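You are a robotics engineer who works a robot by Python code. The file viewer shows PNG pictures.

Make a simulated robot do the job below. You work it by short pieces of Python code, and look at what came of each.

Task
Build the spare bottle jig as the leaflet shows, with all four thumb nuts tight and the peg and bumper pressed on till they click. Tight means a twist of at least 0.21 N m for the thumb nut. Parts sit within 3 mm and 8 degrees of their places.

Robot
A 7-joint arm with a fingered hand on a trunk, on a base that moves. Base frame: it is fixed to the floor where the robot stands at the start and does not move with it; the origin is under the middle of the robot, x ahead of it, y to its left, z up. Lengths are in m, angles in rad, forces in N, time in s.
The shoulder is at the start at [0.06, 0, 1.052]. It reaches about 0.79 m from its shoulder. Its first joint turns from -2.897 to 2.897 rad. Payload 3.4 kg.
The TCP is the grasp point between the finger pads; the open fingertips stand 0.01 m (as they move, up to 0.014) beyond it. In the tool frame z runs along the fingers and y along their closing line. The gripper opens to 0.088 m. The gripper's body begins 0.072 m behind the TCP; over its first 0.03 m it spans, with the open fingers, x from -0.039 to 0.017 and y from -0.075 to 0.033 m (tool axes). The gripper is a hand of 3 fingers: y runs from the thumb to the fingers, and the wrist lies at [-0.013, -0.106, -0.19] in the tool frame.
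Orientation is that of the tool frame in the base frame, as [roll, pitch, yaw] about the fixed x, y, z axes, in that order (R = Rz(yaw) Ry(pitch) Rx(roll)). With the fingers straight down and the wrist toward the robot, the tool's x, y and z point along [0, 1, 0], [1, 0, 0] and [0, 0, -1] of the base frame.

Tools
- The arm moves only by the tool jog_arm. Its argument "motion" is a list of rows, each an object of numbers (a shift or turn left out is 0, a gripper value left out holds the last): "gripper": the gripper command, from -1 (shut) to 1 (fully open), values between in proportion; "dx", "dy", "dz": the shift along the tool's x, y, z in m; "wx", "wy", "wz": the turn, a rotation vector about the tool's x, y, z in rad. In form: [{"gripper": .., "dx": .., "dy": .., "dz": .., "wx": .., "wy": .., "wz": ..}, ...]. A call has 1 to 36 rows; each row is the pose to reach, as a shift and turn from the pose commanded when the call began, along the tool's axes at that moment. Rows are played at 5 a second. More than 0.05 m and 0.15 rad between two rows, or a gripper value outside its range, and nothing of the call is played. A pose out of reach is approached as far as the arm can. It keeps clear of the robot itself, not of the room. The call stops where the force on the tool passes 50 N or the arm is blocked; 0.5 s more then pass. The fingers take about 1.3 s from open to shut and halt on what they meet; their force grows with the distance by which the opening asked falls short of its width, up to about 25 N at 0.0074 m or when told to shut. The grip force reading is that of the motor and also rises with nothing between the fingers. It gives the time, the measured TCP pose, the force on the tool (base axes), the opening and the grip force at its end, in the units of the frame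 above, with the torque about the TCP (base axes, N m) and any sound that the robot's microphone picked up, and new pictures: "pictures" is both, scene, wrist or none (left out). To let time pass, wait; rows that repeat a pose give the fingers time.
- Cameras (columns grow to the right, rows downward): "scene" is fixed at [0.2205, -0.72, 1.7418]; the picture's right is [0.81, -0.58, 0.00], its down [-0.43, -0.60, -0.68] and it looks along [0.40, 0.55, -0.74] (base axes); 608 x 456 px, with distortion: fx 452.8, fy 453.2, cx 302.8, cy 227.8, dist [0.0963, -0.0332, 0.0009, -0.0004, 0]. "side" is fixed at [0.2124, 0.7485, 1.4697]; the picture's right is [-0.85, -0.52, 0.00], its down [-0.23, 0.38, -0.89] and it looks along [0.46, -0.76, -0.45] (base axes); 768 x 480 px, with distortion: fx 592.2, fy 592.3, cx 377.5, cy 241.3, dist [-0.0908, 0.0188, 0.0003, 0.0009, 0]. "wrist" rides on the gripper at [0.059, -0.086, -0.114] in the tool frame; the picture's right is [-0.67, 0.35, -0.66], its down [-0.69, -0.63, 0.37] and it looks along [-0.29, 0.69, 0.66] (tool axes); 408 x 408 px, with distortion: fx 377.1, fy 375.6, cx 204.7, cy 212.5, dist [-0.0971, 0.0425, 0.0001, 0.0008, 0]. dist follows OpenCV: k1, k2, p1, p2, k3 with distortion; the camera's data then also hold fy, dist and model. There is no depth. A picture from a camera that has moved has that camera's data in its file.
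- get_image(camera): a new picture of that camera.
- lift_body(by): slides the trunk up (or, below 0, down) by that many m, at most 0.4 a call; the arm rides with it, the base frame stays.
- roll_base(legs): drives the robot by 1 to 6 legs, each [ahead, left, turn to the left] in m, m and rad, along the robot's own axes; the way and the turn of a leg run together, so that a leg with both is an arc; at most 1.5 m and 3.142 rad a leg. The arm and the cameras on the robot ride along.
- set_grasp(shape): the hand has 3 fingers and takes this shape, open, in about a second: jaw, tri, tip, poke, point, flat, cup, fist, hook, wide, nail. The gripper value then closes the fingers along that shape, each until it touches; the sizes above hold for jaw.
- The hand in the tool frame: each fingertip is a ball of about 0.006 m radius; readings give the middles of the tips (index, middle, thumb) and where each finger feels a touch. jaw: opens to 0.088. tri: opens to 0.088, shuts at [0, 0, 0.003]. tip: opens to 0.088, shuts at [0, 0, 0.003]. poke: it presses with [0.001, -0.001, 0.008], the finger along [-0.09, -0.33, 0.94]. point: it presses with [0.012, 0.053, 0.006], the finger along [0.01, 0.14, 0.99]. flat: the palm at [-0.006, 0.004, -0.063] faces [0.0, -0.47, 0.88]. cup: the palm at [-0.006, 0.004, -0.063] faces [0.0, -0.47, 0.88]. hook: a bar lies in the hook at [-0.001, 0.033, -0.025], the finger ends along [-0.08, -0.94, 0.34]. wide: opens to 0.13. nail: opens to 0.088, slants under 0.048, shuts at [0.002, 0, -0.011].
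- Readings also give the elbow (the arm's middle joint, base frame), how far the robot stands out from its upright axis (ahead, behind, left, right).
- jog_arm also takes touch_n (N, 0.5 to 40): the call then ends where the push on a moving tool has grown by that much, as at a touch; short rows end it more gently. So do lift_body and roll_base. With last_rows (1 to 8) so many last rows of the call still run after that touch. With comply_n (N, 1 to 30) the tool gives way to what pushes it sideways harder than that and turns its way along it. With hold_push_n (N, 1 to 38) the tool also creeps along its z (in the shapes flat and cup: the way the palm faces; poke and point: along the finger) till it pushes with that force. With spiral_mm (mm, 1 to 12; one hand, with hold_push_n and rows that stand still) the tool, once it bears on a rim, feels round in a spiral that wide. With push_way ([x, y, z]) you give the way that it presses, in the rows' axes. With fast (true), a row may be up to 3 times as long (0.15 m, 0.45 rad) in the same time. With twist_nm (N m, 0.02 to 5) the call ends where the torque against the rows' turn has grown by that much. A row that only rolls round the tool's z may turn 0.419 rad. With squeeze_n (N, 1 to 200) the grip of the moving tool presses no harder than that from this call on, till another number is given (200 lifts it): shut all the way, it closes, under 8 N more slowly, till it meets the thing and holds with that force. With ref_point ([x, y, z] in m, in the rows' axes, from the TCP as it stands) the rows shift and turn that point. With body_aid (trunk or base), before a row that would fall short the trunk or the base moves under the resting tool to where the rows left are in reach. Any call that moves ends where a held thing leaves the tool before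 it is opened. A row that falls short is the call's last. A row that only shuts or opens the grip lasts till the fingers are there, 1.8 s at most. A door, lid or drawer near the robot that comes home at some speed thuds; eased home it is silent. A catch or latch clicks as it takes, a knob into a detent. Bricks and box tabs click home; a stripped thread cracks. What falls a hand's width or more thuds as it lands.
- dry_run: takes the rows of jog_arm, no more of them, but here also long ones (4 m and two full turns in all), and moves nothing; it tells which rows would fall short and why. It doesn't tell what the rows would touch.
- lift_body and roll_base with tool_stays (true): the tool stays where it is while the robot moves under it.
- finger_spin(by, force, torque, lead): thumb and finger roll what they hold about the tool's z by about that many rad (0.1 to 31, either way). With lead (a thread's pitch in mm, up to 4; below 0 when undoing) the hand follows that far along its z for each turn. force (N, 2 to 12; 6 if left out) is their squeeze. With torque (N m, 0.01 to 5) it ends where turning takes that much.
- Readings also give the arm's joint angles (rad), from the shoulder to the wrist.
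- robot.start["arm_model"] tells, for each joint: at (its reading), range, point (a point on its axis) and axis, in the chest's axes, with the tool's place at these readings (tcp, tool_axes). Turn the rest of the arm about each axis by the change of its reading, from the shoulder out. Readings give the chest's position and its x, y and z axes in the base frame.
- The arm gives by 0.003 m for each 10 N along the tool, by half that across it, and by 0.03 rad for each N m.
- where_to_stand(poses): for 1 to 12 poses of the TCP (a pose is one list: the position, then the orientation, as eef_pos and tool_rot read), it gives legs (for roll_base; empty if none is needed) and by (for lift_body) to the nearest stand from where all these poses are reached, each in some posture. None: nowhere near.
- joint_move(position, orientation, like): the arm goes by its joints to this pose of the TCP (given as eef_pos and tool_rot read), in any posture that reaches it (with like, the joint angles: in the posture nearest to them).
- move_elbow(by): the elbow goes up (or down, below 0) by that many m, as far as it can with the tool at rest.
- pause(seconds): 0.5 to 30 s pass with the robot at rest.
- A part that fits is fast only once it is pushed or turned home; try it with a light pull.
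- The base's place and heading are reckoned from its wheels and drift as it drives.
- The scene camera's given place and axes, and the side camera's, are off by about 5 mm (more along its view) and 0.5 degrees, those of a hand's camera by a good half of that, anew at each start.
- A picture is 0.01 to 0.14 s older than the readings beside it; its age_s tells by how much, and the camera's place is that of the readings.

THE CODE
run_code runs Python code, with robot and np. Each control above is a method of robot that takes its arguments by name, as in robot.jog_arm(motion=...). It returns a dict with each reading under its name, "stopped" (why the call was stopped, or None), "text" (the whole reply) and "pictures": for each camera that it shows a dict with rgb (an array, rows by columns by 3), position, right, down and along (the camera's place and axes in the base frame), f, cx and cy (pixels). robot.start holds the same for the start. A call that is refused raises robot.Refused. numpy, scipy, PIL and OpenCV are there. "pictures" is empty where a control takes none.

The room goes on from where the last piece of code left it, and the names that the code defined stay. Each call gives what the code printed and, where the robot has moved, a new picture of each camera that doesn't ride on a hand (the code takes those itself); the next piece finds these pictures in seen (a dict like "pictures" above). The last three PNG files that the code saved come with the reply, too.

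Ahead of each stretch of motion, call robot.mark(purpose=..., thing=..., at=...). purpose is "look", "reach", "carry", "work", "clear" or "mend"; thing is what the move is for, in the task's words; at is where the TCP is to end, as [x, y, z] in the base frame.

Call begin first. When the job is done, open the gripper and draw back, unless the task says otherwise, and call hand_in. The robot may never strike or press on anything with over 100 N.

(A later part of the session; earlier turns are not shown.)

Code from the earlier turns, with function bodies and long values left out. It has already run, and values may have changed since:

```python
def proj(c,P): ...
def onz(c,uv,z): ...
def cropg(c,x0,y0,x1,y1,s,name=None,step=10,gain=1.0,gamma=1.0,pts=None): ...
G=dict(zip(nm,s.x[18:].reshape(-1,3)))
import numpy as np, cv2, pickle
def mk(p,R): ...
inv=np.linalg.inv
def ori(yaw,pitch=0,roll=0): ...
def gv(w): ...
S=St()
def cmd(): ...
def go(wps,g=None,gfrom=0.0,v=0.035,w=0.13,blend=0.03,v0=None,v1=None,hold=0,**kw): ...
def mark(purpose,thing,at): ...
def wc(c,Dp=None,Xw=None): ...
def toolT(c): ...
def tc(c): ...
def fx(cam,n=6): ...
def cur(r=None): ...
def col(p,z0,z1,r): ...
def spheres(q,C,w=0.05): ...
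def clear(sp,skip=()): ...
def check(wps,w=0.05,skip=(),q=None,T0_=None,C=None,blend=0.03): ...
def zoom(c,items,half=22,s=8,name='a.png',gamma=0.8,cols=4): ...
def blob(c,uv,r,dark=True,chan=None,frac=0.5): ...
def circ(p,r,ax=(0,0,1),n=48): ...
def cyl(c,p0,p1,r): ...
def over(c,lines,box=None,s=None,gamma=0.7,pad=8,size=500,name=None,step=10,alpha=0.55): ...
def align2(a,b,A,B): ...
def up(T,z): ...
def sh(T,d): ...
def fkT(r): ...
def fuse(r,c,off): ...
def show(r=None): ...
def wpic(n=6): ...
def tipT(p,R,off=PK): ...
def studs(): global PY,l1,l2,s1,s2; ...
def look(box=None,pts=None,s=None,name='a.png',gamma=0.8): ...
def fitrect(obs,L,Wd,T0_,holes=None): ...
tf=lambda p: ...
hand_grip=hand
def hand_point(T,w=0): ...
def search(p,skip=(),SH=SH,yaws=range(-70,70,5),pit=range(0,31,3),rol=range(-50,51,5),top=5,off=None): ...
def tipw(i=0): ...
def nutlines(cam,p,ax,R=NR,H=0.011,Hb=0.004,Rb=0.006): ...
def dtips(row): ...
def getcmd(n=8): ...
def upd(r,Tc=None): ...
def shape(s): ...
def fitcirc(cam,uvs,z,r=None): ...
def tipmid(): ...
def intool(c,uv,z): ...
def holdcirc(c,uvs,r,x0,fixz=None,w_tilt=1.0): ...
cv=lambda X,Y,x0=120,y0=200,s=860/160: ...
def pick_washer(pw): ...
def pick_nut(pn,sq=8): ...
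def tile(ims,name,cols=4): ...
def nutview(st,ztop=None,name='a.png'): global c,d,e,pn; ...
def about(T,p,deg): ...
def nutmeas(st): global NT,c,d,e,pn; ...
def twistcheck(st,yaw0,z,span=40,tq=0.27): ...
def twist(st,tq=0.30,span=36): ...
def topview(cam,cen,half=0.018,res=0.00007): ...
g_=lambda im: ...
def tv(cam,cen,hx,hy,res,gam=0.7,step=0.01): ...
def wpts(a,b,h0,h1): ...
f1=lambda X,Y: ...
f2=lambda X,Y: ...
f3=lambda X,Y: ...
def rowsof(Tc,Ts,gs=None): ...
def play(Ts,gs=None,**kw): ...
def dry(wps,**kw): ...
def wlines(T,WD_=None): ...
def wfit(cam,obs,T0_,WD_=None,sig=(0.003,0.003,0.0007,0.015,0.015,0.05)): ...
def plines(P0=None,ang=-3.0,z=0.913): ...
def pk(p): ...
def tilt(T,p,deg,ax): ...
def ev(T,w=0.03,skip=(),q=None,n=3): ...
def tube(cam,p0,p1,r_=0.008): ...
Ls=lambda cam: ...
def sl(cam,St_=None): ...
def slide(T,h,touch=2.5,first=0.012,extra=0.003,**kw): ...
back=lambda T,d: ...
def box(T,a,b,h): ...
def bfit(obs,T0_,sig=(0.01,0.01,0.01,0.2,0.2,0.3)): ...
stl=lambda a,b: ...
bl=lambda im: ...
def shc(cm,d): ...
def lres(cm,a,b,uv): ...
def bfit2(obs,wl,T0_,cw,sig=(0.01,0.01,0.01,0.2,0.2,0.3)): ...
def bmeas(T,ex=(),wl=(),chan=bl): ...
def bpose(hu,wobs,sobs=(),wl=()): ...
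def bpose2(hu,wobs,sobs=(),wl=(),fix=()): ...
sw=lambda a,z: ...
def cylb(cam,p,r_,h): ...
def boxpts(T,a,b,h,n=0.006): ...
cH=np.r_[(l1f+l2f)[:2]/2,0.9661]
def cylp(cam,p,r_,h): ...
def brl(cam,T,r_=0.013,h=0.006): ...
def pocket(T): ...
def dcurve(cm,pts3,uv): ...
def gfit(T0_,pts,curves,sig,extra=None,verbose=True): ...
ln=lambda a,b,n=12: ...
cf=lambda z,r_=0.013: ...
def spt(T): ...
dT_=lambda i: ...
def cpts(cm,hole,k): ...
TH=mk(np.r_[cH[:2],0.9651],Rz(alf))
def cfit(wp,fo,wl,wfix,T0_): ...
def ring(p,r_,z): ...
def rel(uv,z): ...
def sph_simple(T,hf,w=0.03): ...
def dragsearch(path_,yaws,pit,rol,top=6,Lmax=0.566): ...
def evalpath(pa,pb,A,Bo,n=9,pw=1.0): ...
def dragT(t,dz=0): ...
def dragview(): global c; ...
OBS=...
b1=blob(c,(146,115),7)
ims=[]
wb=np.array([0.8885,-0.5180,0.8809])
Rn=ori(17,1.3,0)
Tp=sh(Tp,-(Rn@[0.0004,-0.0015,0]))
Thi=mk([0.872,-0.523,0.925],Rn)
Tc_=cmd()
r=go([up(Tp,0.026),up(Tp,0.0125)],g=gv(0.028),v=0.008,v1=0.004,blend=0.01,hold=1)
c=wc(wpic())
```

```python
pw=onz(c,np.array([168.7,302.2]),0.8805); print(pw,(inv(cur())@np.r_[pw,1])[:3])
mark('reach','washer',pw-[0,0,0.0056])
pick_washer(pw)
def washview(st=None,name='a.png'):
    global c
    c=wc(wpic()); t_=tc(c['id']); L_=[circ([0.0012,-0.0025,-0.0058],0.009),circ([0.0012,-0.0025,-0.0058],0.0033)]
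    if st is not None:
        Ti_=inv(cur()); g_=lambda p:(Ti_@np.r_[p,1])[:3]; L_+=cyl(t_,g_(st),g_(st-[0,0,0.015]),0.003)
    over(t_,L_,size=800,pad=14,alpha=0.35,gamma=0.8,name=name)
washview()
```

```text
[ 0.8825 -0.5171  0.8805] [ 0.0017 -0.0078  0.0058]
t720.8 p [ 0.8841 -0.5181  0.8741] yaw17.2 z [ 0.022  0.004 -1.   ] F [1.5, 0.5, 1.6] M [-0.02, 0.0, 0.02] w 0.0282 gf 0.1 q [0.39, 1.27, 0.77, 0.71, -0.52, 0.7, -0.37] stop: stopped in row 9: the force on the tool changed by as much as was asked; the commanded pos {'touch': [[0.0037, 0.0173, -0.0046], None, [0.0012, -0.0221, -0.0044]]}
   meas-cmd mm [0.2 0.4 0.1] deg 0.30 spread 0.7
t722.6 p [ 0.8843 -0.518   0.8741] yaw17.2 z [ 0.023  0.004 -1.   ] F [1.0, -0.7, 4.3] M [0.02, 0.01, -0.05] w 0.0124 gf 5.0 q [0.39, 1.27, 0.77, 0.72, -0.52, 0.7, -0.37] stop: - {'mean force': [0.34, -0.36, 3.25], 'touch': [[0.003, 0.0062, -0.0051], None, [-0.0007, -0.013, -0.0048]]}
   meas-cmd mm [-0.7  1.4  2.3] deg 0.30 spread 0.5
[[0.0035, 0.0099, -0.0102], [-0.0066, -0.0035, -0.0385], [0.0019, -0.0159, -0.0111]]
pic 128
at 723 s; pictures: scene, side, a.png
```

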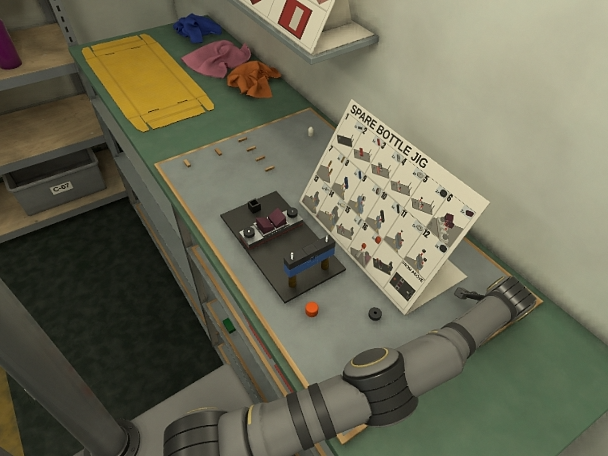

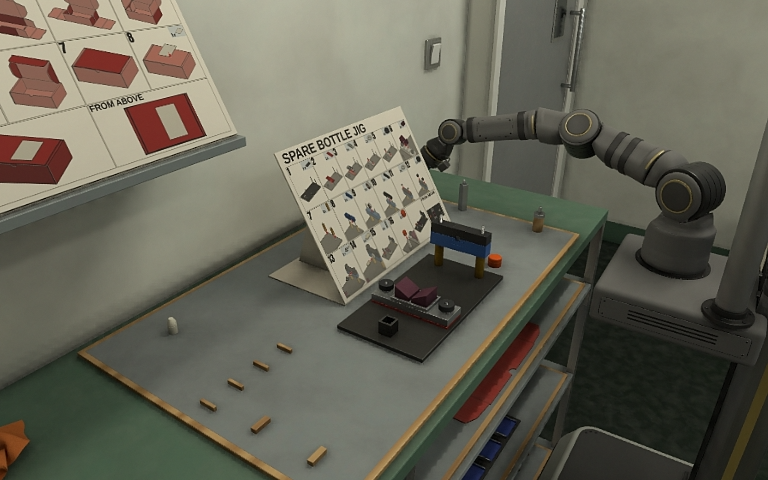

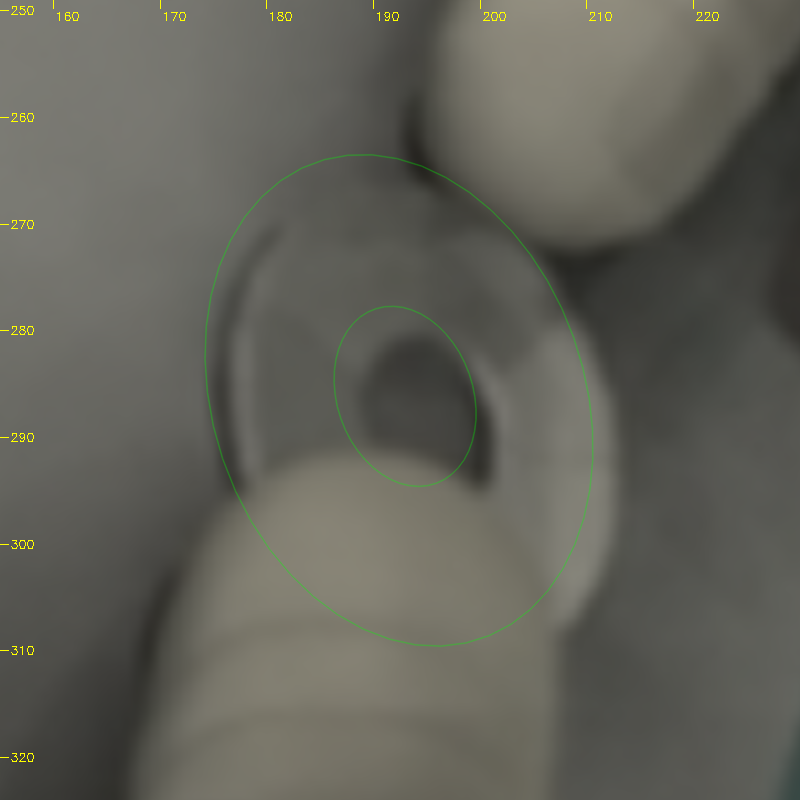

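```python
mark('carry','washer',[l2[0],l2[1],1.0])
Tc_=cmd(); r=play([sh(Tc_,[-x_,0,z_]) for x_,z_ in ((0,0.002),(0,0.005),(0.0005,0.010),(0.002,0.017),(0.004,0.025))]); washview(); print(r['fingertips'],r.get('touch'))
```

```text
t724.2 p [ 0.881  -0.5188  0.8986] yaw17.1 z [ 0.022  0.003 -1.   ] F [-0.3, -0.2, 0.5] M [0.01, -0.01, -0.04] w 0.0114 gf 5.2 q [0.4, 1.21, 0.77, 0.75, -0.51, 0.73, -0.35] stop: - {'touch': [[0.0008, 0.0053, -0.0057], None, [-0.0013, -0.0113, -0.005]]}
   meas-cmd mm [0.  0.5 1.8] deg 0.29 spread 0.6
pic 129
[[0.0023, 0.0105, -0.0099], [-0.0072, -0.0022, -0.0479], [0.0007, -0.0155, -0.0105]] [[0.0008, 0.0053, -0.0057], None, [-0.0013, -0.0113, -0.005]]
at 724 s; pictures: scene, side, a.png
```

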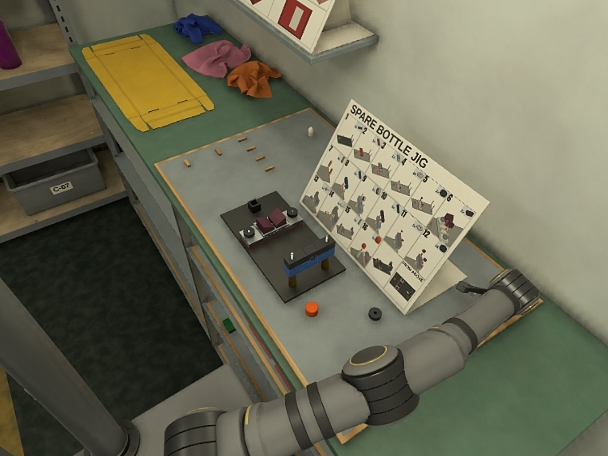

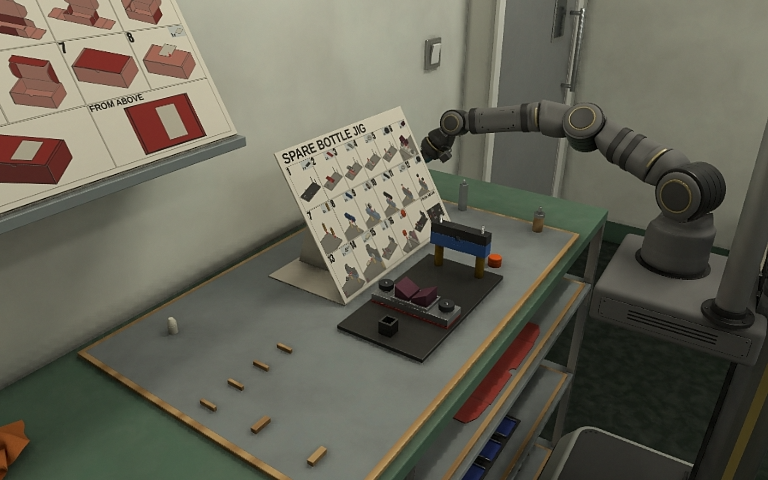

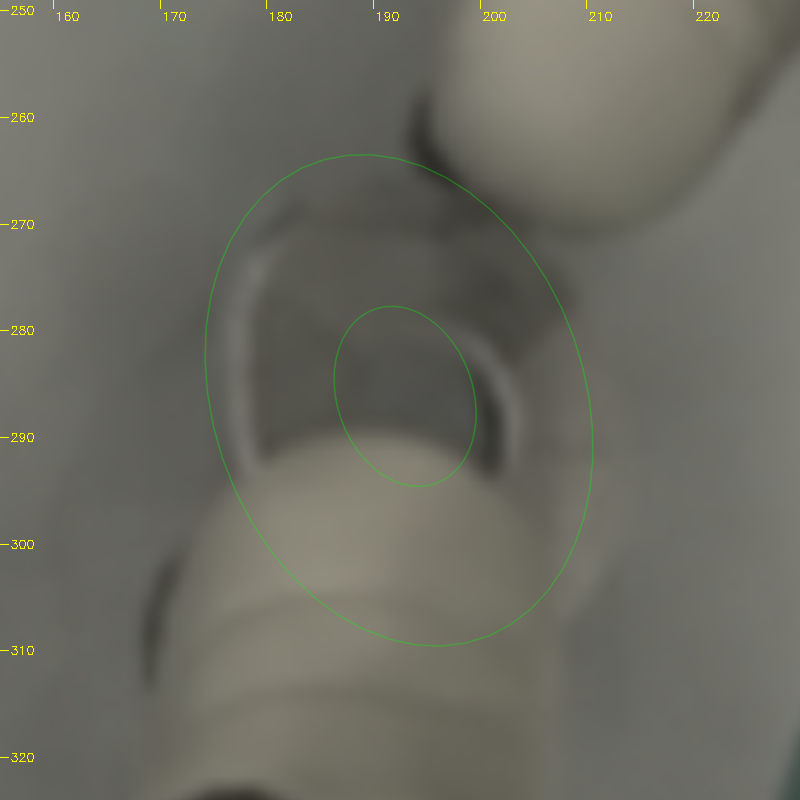

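```python
r=robot.pause(seconds=2.0); upd(r,cmd()); washview(name='b.png')
tile([cropg(S.pics[i_],165,250,225,320,10,None,step=10,gamma=1.0,gain=2.0) for i_ in (129,130)],'a.png')
```

```text
t726.2 p [ 0.8812 -0.5192  0.8982] yaw17.1 z [ 0.022  0.004 -1.   ] F [0.4, 0.2, 0.6] M [0.0, -0.01, 0.03] w 0.0114 gf 5.3 q [0.4, 1.21, 0.77, 0.75, -0.51, 0.73, -0.35] stop: - {'mean force': [0.11, -0.05, -0.06], 'touch': [[0.0, 0.0067, -0.0054], None, [-0.0022, -0.0116, -0.0044]]}
   meas-cmd mm [ 0.2 -0.   1.2] deg 0.27 spread 0.4
pic 130
at 726 s; pictures: scene, side, b.png, a.png
```

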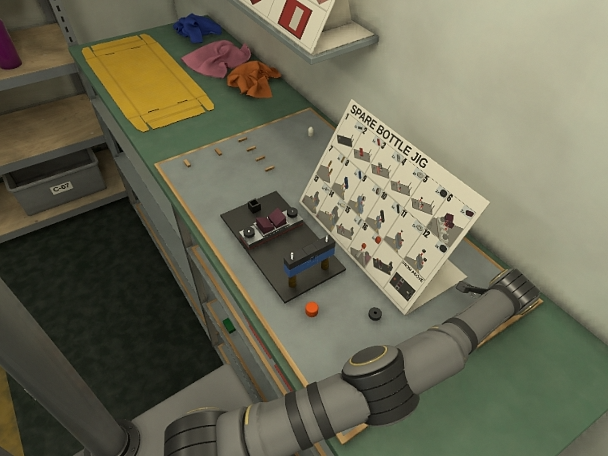

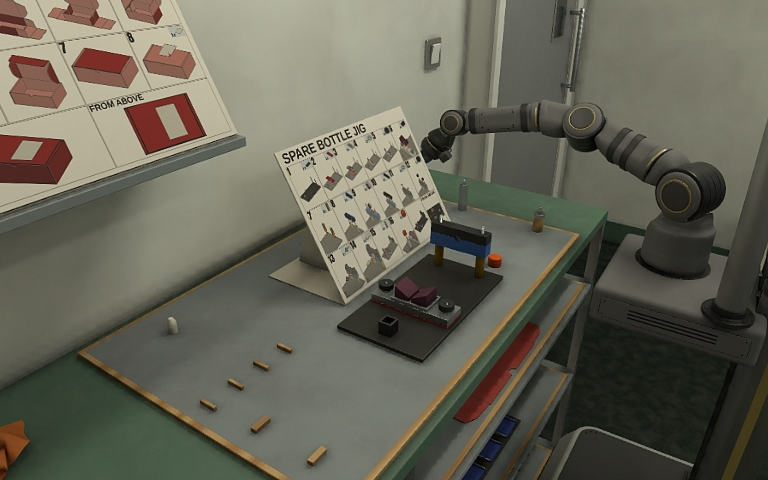

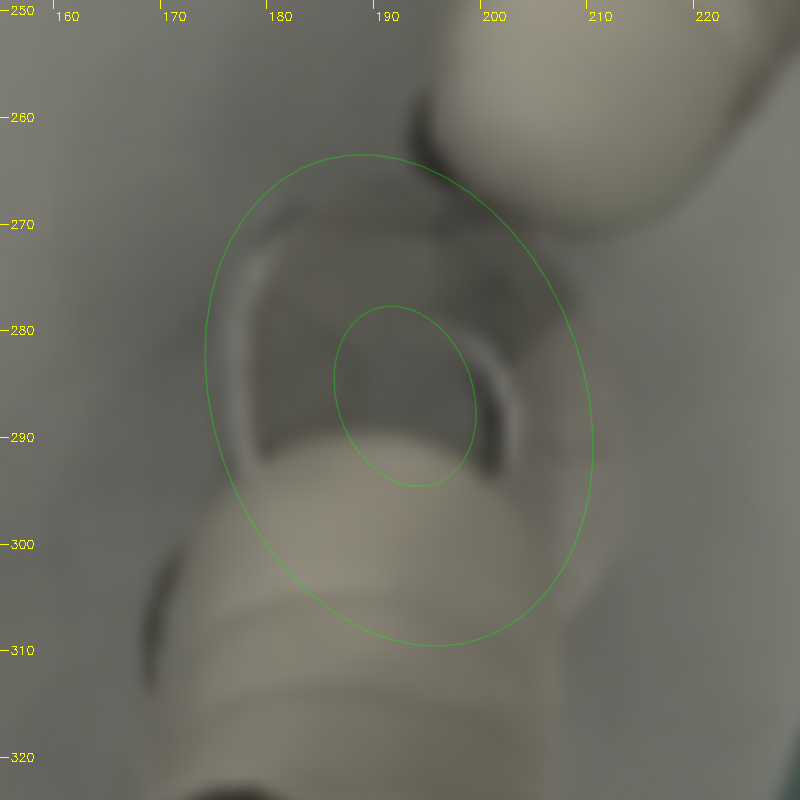

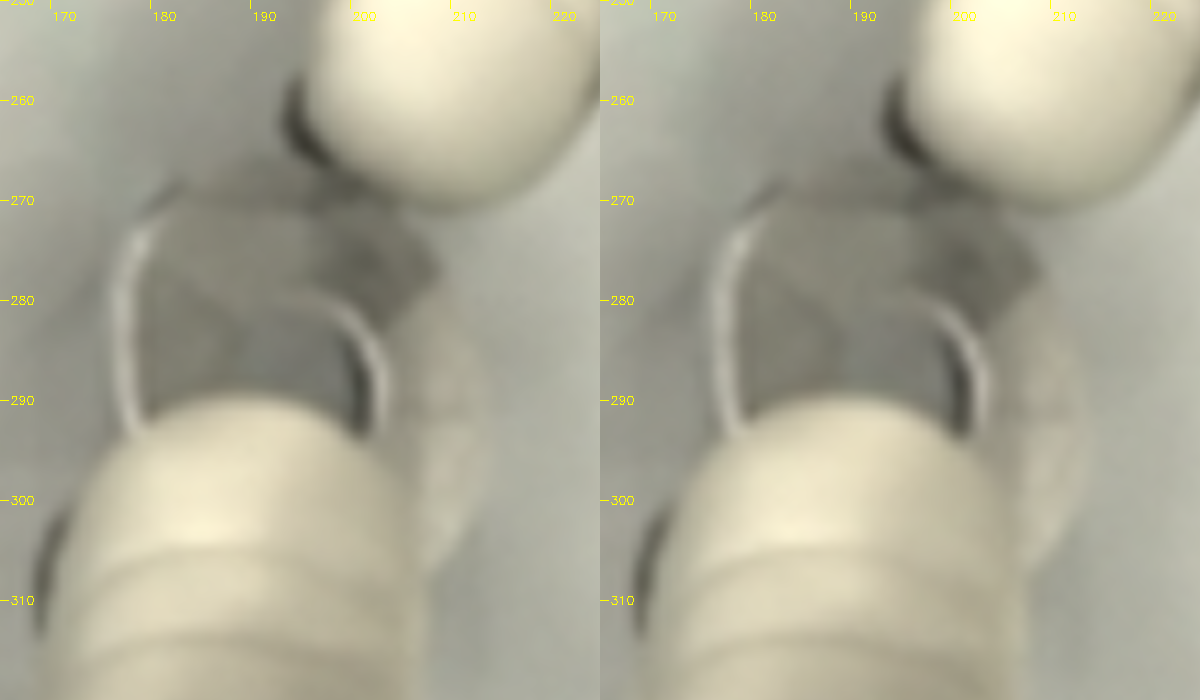

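```python
WH=intool(S.pics[130],np.array([195.7,287.3]),-0.0058); print(WH)
Rs=ori(20,1.0,0)
def washpose(st,h,R_=None): return tipT(np.r_[st[:2],st[2]+h],Rs if R_ is None else R_,WH)
stud2=np.r_[G['l2top'][:2],0.9996]; stud1=np.r_[G['l1top'][:2],0.9996]
Thov=washpose(stud2,0.014)
wps=[mk([0.850,-0.520,0.965],Rn),mk([0.76,-0.505,1.000],Rn),mk([0.665,-0.43,1.015],Rs),sh(Thov,[0,-0.04,0.012]),Thov]
check(wps,0.02,blend=0.05); dry(wps,blend=0.05)
```

```text
[-0.0001 -0.0021 -0.0058]
rows 17 ikerr 0.0000 q [ 0.2   0.31  0.93  1.82 -0.77  0.58  0.77] [(0.028, 'l2', 'thumb', 16), (0.041, 'housing', 'thumb', 16), (0.043, 'nutFR', 'thumb', 0), (0.044, 'leaf', 'cam', 0)]
every row is in reach
fingertips at the last pose, as now bent (base frame): [[0.664, -0.22, 1.018], [0.655, -0.232, 1.056], [0.641, -0.229, 1.019]]
at 726 s; pictures: scene, side
```

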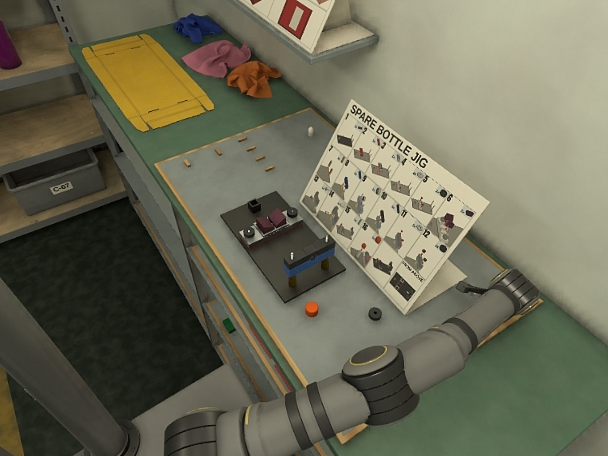

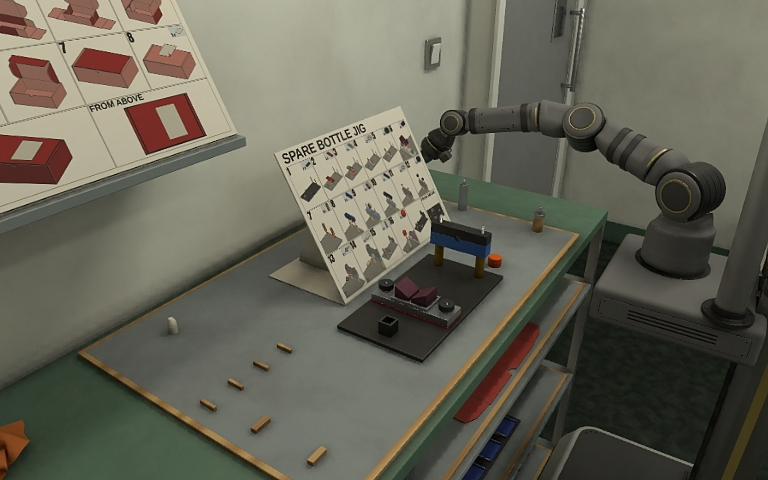

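```python
mark('carry','washer',washpose(stud2,-0.013))
r=go(wps,v=0.02,v0=0.008,v1=0.005,blend=0.05)
washview(stud2,'b.png')
names_=['l2top','l1top','c_fl','c_fr','s2top','leafBL']
cropg(c,0,0,408,408,2.2,'a.png',step=20,gamma=0.8,pts=proj(c,np.array([G[k] for k in names_]))); print({k:proj(c,G[k])[0].round(1) for k in names_})
```

```text
t732.7 p [ 0.6502 -0.2174  1.0086] yaw20.2 z [ 0.018  0.005 -1.   ] F [0.1, 0.7, 0.6] M [-0.02, 0.0, 0.02] w 0.0104 gf 5.1 q [0.18, 0.31, 0.91, 1.82, -0.76, 0.58, 0.76] stop: - {'touch': [[-0.0011, 0.0054, -0.0047], None, [-0.002, -0.0094, -0.0048]]}
   meas-cmd mm [-0.4  1.2  0.8] deg 0.26 spread 0.7
pic 131
{'l2top': array([174. , 298.2]), 'l1top': array([-61.9, 475.4]), 'c_fl': array([-76.7, -44.9]), 'c_fr': array([132.8, 343.2]), 's2top': array([-19.8,  65. ]), 'leafBL': array([ 7.5, 38.9])}
at 733 s; pictures: scene, side, b.png, a.png
```

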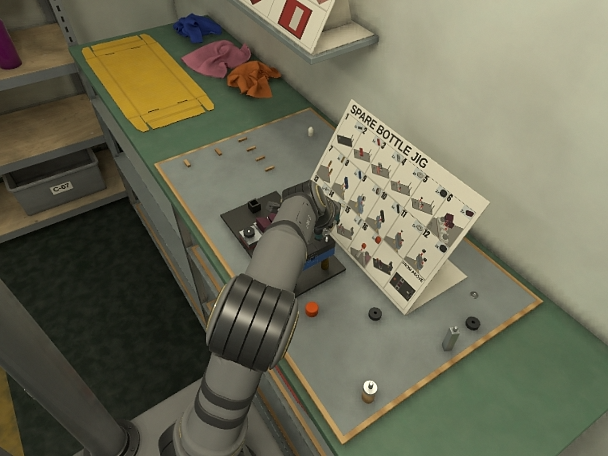

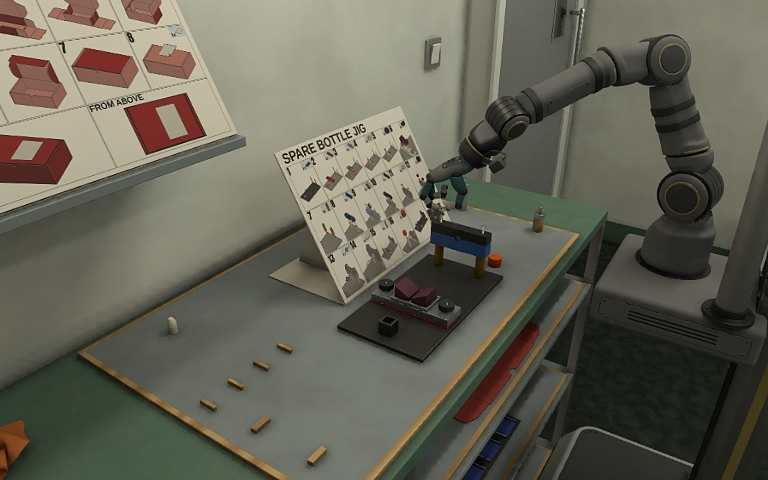

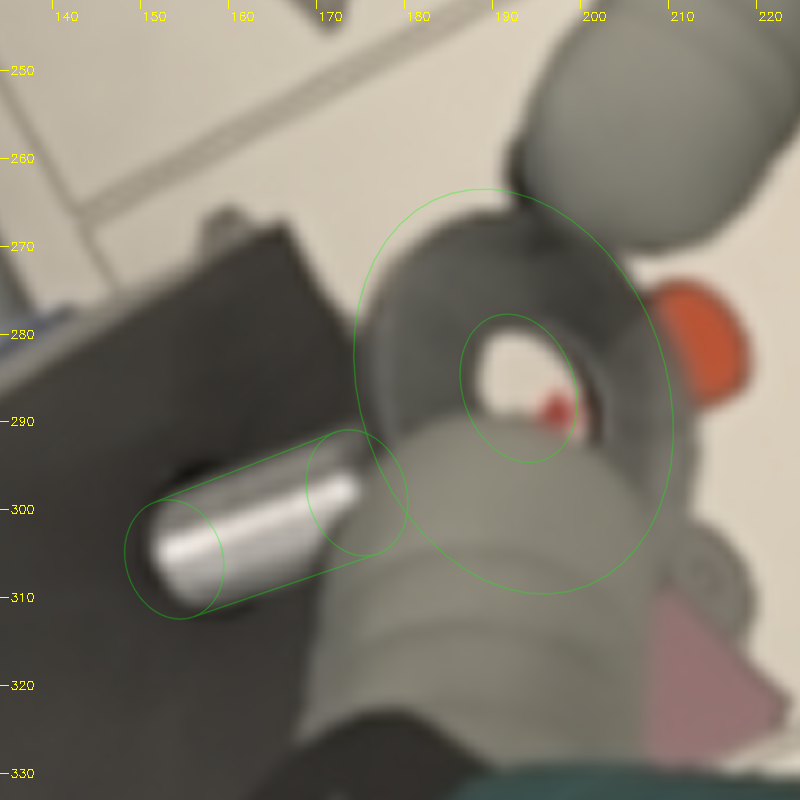

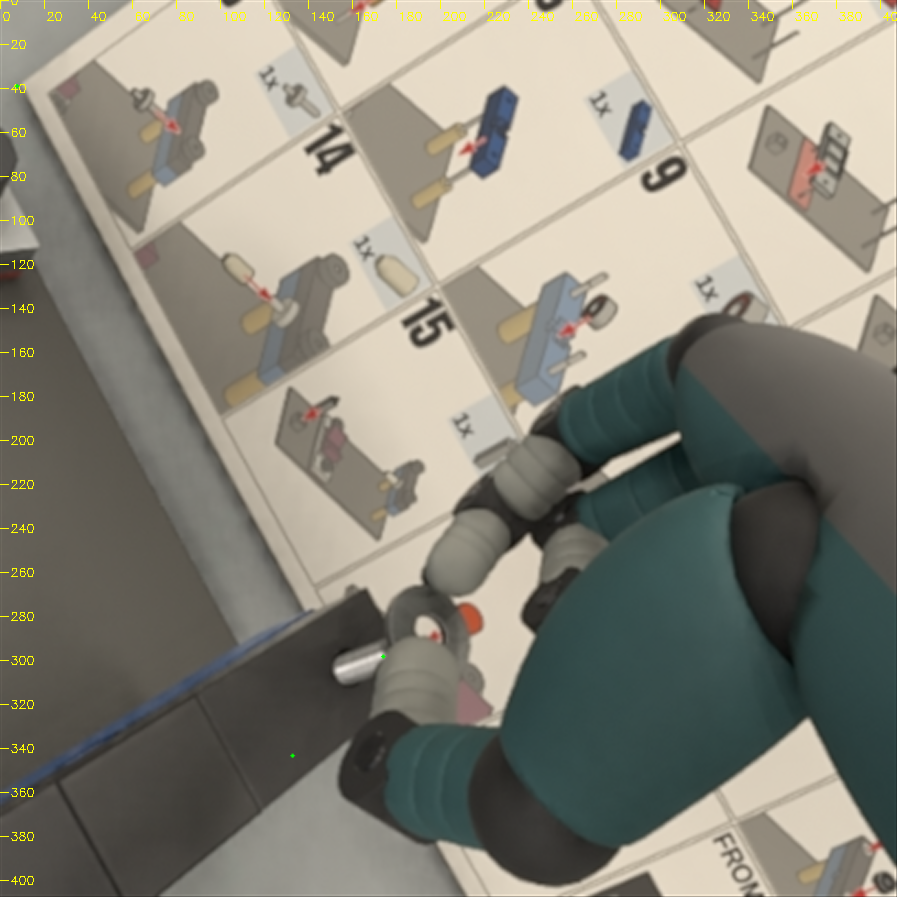

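```python
WH=intool(c,np.array([194.9,287.4]),-0.0058); T=cur(); ph=(T@np.r_[WH,1])[:3]; print(WH,ph,stud2)
d=fx('side'); e=fx('scene')
print(TH if 'TH' in globals() else None, cH)
Tcap=TH.copy(); Tcap[2,3]=0.9846
L_=lambda cc:[circ(ph,0.009),circ(tipw(0),0.006,cc['along']),circ(tipw(2),0.006,cc['along'])]+cyl(cc,stud2,stud2-[0,0,0.015],0.003)
tile([over(cc,L_(cc),size=520,pad=8,alpha=0.4) for cc in (d,e)]+[over(c,box(Tcap,0.06,0.012,0.02)+cyl(c,stud2,stud2-[0,0,0.015],0.003),box=[90,250,210,370],size=520,alpha=0.4,gamma=0.55)],'a.png')
zoom(c,[('leafBL',(10.5,39.5))],half=14,s=14,name='b.png')
```

```text
[ 0.0002 -0.0024 -0.0058] [ 0.6478 -0.218   1.0144] [ 0.6486 -0.2194  0.9996]
[[ 0.9986  0.0533  0.      0.6035]
 [-0.0533  0.9986 -0.     -0.2169]
 [-0.      0.      1.      0.9651]
 [ 0.      0.      0.      1.    ]] [ 0.6035 -0.2169  0.9661]
at 733 s; pictures: a.png, b.png
```

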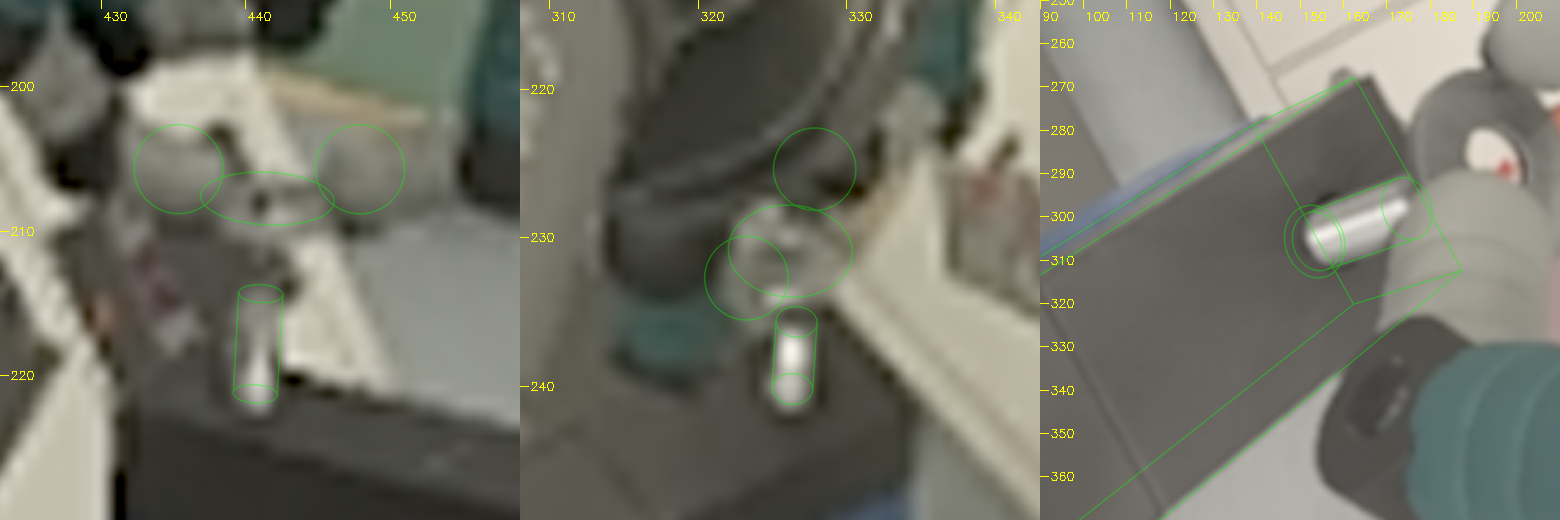

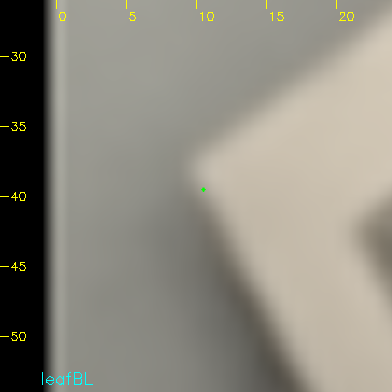

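```python
st=np.array([0.6499,-0.2196,0.9996])
dl=np.r_[st[:2]-ph[:2],0]; Tq=sh(cmd(),dl); h_=ph[2]-(st[2]+0.0045)
r=play([sh(cmd(),dl*k_-[0,0,h_*z_]) for k_,z_ in ((0.6,0.25),(1,0.55),(1,0.82),(1,1))])
washview(st); T=cur(); ph=(T@np.r_[WH,1])[:3]; print(ph)
d=fx('side'); over(d,[circ(ph,0.009)]+cyl(d,stud2,stud2-[0,0,0.015],0.003),size=520,pad=8,alpha=0.3,name='b.png');
```

```text
t734.1 p [ 0.6523 -0.2199  0.9985] yaw20.2 z [ 0.018  0.005 -1.   ] F [-0.2, -0.5, 0.3] M [-0.02, 0.0, 0.0] w 0.0104 gf 5.0 q [0.16, 0.33, 0.88, 1.83, -0.78, 0.55, 0.78] stop: - {'touch': [[-0.0012, 0.0068, -0.0048], None, [-0.0015, -0.0106, -0.0048]]}
   meas-cmd mm [-0.5  0.2  1. ] deg 0.25 spread 0.6
pic 132
[ 0.6499 -0.2206  1.0043]
at 734 s; pictures: scene, side, a.png, b.png
```

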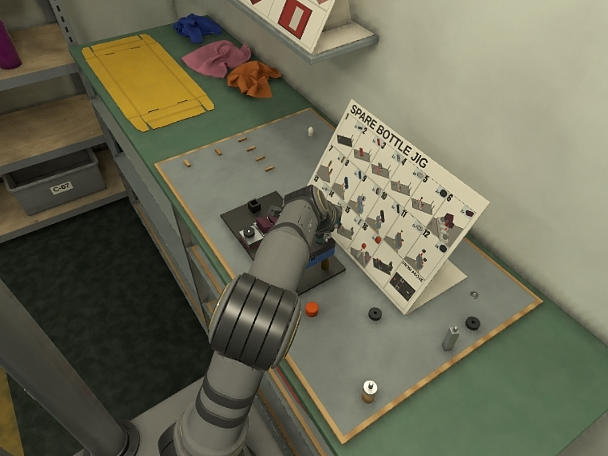

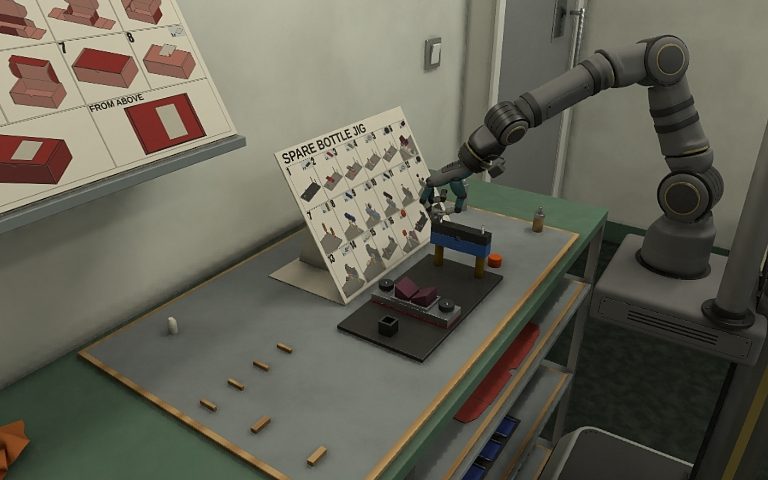

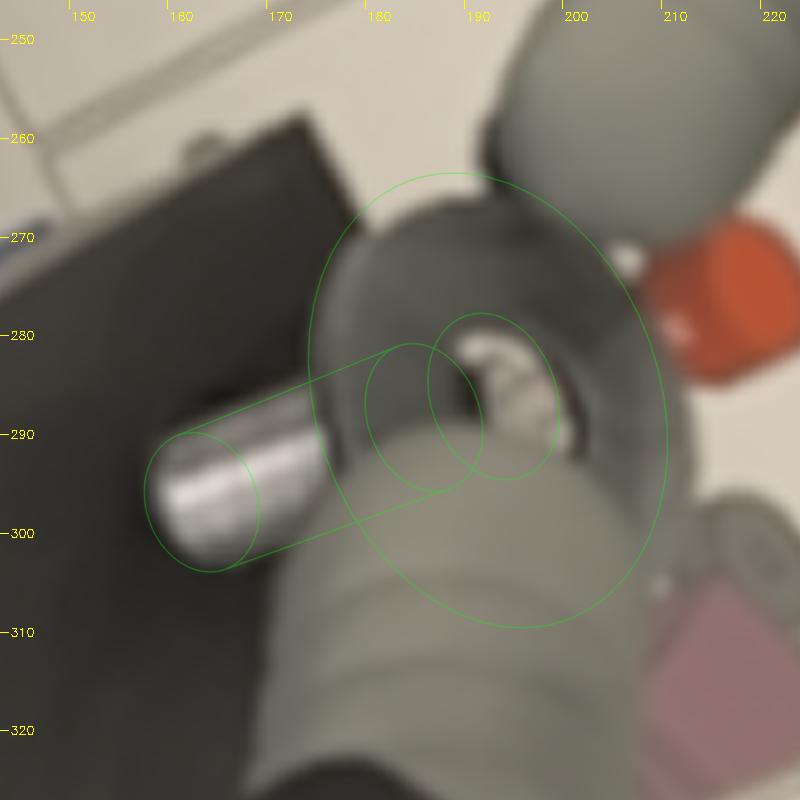

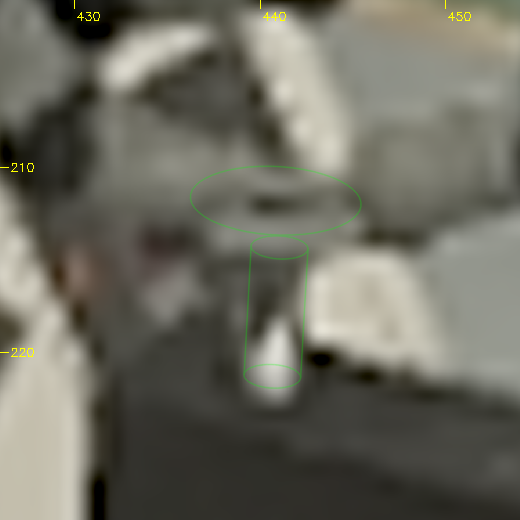

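```python
Tq=sh(cmd(),[-0.0004,0.0010,0])
zs=[0.0008,0.0022,0.0037,0.0052,0.0068,0.009,0.0115,0.014,0.0158,0.0172,0.0185,0.0198,0.021]
r=play([up(Tq,-z_) for z_ in zs],touch_n=2)
washview(st); T=cur(); ph=(T@np.r_[WH,1])[:3]; print(ph,r.get('touch'))
```

```text
t736.3 p [ 0.6522 -0.2203  0.9881] yaw20.1 z [ 0.016  0.003 -1.   ] F [2.1, 1.2, -0.6] M [0.03, 0.02, 0.01] w 0.0103 gf 5.0 q [0.14, 0.34, 0.85, 1.85, -0.82, 0.53, 0.82] stop: stopped in row 8: the force on the tool changed by as much as was asked; the commanded pos {'touch': [[-0.0008, 0.0052, -0.0046], None, [-0.001, -0.0105, -0.0049]]}
   meas-cmd mm [ 0.1 -1.5  0.2] deg 0.11 spread 0.3
pic 133
[ 0.6498 -0.2209  0.9939] [[-0.0008, 0.0052, -0.0046], None, [-0.001, -0.0105, -0.0049]]
at 736 s; pictures: scene, side, a.png
```

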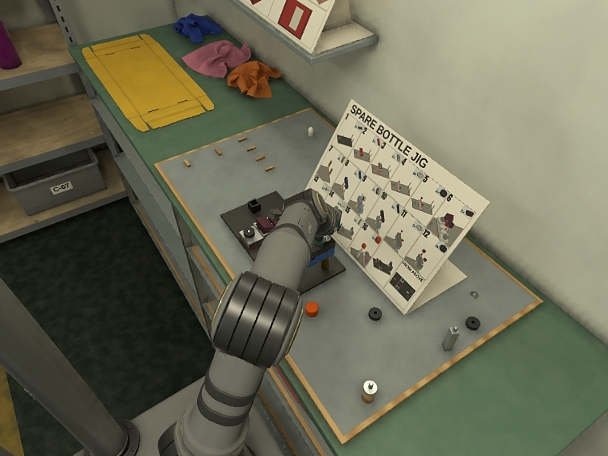

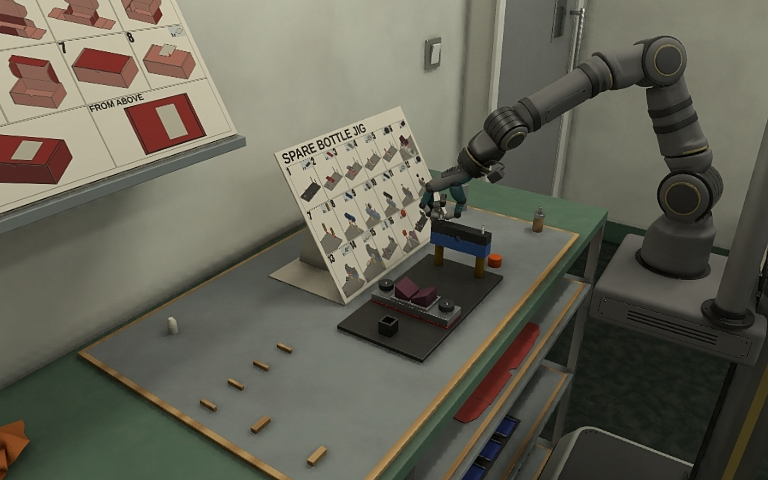

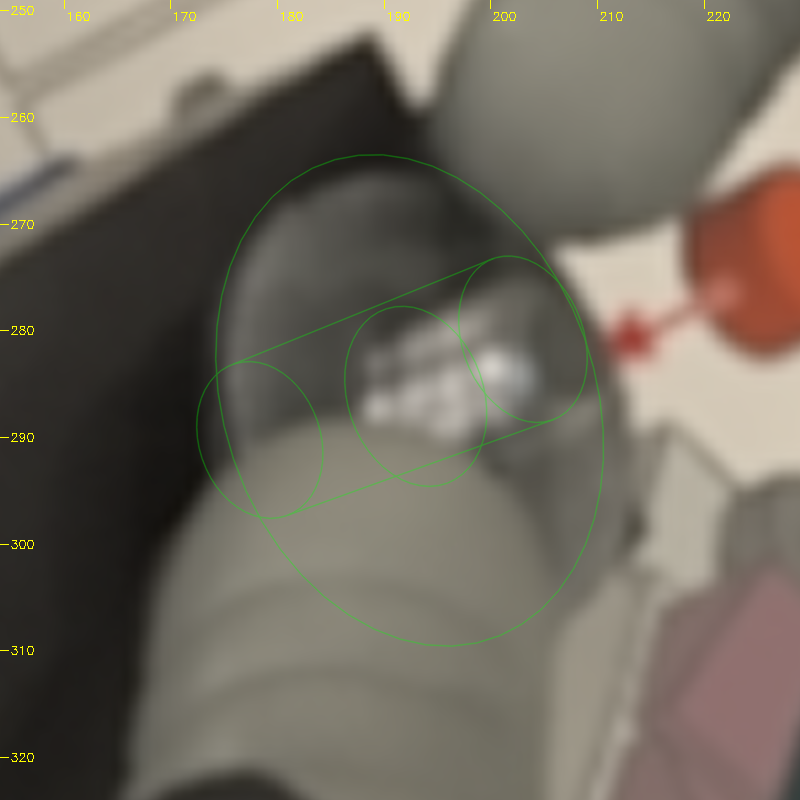

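```python
Tq=sh(cmd(),[0.0006,0.0004,0])
r=play([up(Tq,-z_) for z_ in (0.001,0.003,0.005,0.0065)],touch_n=3.5)
wa=np.array([0.8789,-0.4707,0.8805])
best=[]
for yw in range(22,42,2):
    Tp=mk(wa+[0,0,-0.0056],ori(yw,1.3,0)); Tp=sh(Tp,-(Tp[:3,:3]@[0.0004,-0.0015,0])); L,sp=sph_simple(Tp,hand_grip); print(yw,round(L,3),clear(sp)[1:3])
mark('clear','washer',up(cmd(),0.03))
Tc_=cmd(); r=play([up(Tc_,z_) for z_ in (0.0003,0.001,0.002,0.004)],[gv(0.028)]*4)
washview(st)
```

```text
t737.5 p [ 0.652  -0.2188  0.9827] yaw20.2 z [ 0.016  0.004 -1.   ] F [0.6, -0.6, 1.0] M [-0.01, 0.0, 0.0] w 0.0104 gf 5.1 q [0.12, 0.35, 0.84, 1.85, -0.84, 0.52, 0.84] stop: - {'touch': [[-0.0003, 0.0059, -0.0047], None, [-0.0005, -0.0111, -0.005]]}
   meas-cmd mm [-0.7 -0.5  1.2] deg 0.17 spread 0.3
22 0.554 [(0.013, 'table', 'finger'), (0.025, 'foot', 'finger')]
24 0.556 [(0.013, 'table', 'finger'), (0.024, 'foot', 'finger')]
26 0.558 [(0.013, 'table', 'finger'), (0.023, 'foot', 'finger')]
28 0.561 [(0.013, 'table', 'finger'), (0.023, 'foot', 'finger')]
30 0.563 [(0.017, 'leaf', 'cam'), (0.022, 'foot', 'finger')]
32 0.566 [(0.021, 'foot', 'finger'), (0.021, 'leaf', 'cam')]
34 0.569 [(0.02, 'foot', 'finger'), (0.025, 'leaf', 'cam')]
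36 0.572 [(0.02, 'foot', 'finger'), (0.027, 'post', 'cam')]
38 0.575 [(0.019, 'foot', 'finger'), (0.024, 'post', 'cam')]
40 0.578 [(0.018, 'foot', 'finger'), (0.023, 'post', 'cam')]
t739.5 p [ 0.6518 -0.2184  0.9856] yaw20.2 z [ 0.016  0.005 -1.   ] F [-0.6, -0.3, -0.7] M [0.01, 0.01, 0.0] w 0.0275 gf 0.0 q [0.13, 0.34, 0.84, 1.85, -0.83, 0.53, 0.83] stop: - {}
   meas-cmd mm [-0.9  0.   0.1] deg 0.15 spread 0.6
pic 134
at 739 s; pictures: scene, side, a.png
```

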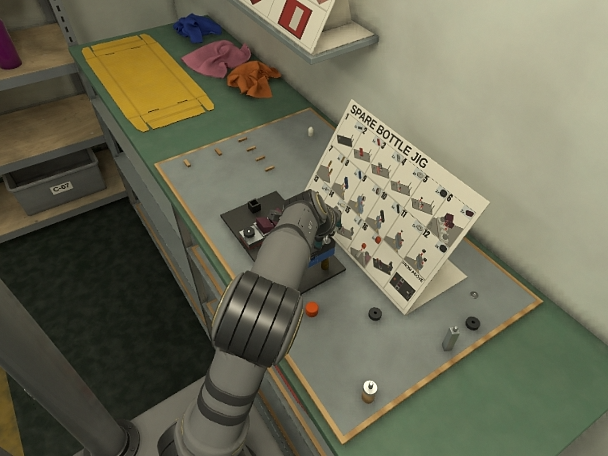

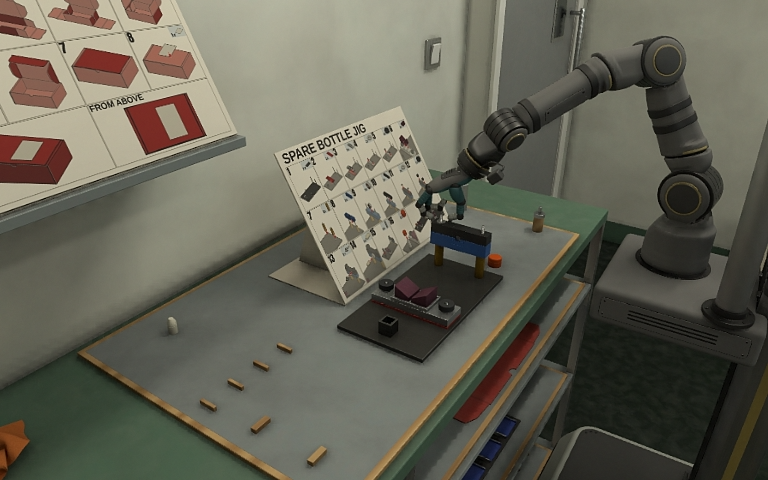

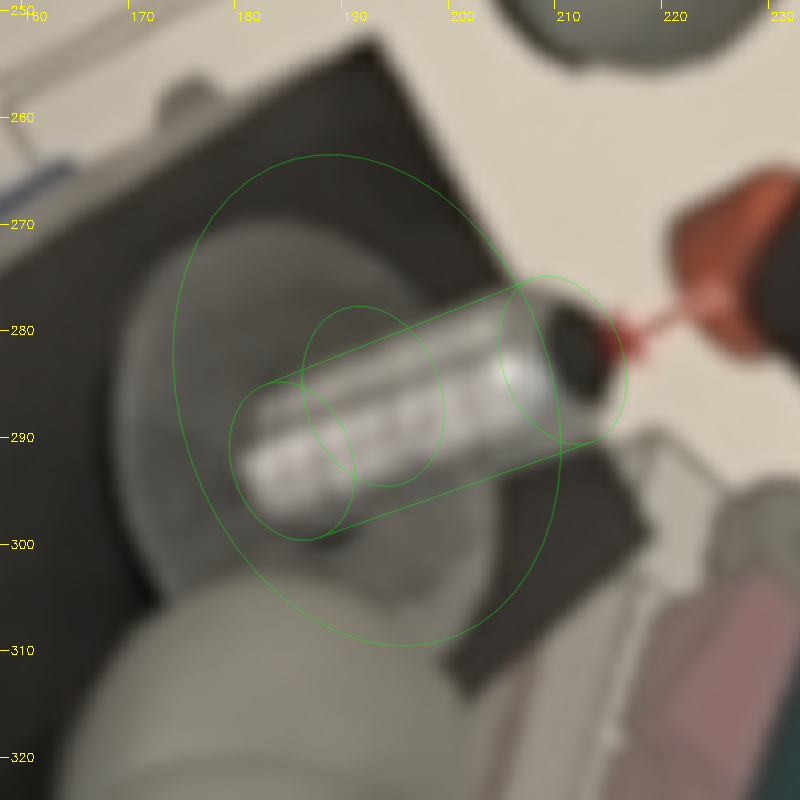

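```python
OBS+=[(134,'l2top',np.array([212.0,282.0]),1.2),(131,'leafBL',np.array([9.6,37.7]),1.2)]
Rn=ori(31,1.3,0); Tp=mk(wa+[0,0,-0.0056],Rn); Tp=sh(Tp,-(Rn@[0.0009,-0.0015,0]))
Tc_=cmd()
wps=[up(Tc_,0.028),mk([0.660,-0.30,1.022],ori(22,1,0)),mk([0.675,-0.43,1.015],ori(25,1,0)),mk([0.765,-0.495,0.998],ori(29,1,0)),mk([0.855,-0.492,0.955],Rn),up(Tp,0.028),up(Tp,0.0125)]
check(wps,0.028,blend=0.04)
mark('reach','washer',Tp)
r=go(wps,v=0.035,v0=0.008,v1=0.004,blend=0.04)
c=wc(wpic()); print(r['fingertips'])
over(c,[circ(wa,0.009),circ(wa,0.0033)],size=800,pad=30,name='a.png',alpha=0.4,gamma=0.8);
```

```text
rows 17 ikerr 0.0000 q [ 0.32  1.31  0.86  0.6  -0.46  0.84 -0.62] [(0.021, 'l2', 'thumb', 0), (0.022, 'leaf', 'cam', 16), (0.025, 'table', 'finger', 16), (0.031, 'foot', 'finger', 16)]
t745.0 p [ 0.881  -0.4708  0.8886] yaw30.9 z [ 0.023  0.012 -1.   ] F [0.8, 0.7, -0.1] M [-0.04, -0.03, 0.02] w 0.0275 gf 0.1 q [0.32, 1.3, 0.83, 0.61, -0.43, 0.83, -0.63] stop: - {}
   meas-cmd mm [ 0.3 -0.1  1.2] deg 0.19 spread 0.6
pic 135
[[0.0006, 0.0202, -0.0101], [-0.0067, -0.0031, -0.0399], [0.0001, -0.0199, -0.0107]]
at 745 s; pictures: scene, side, a.png
```

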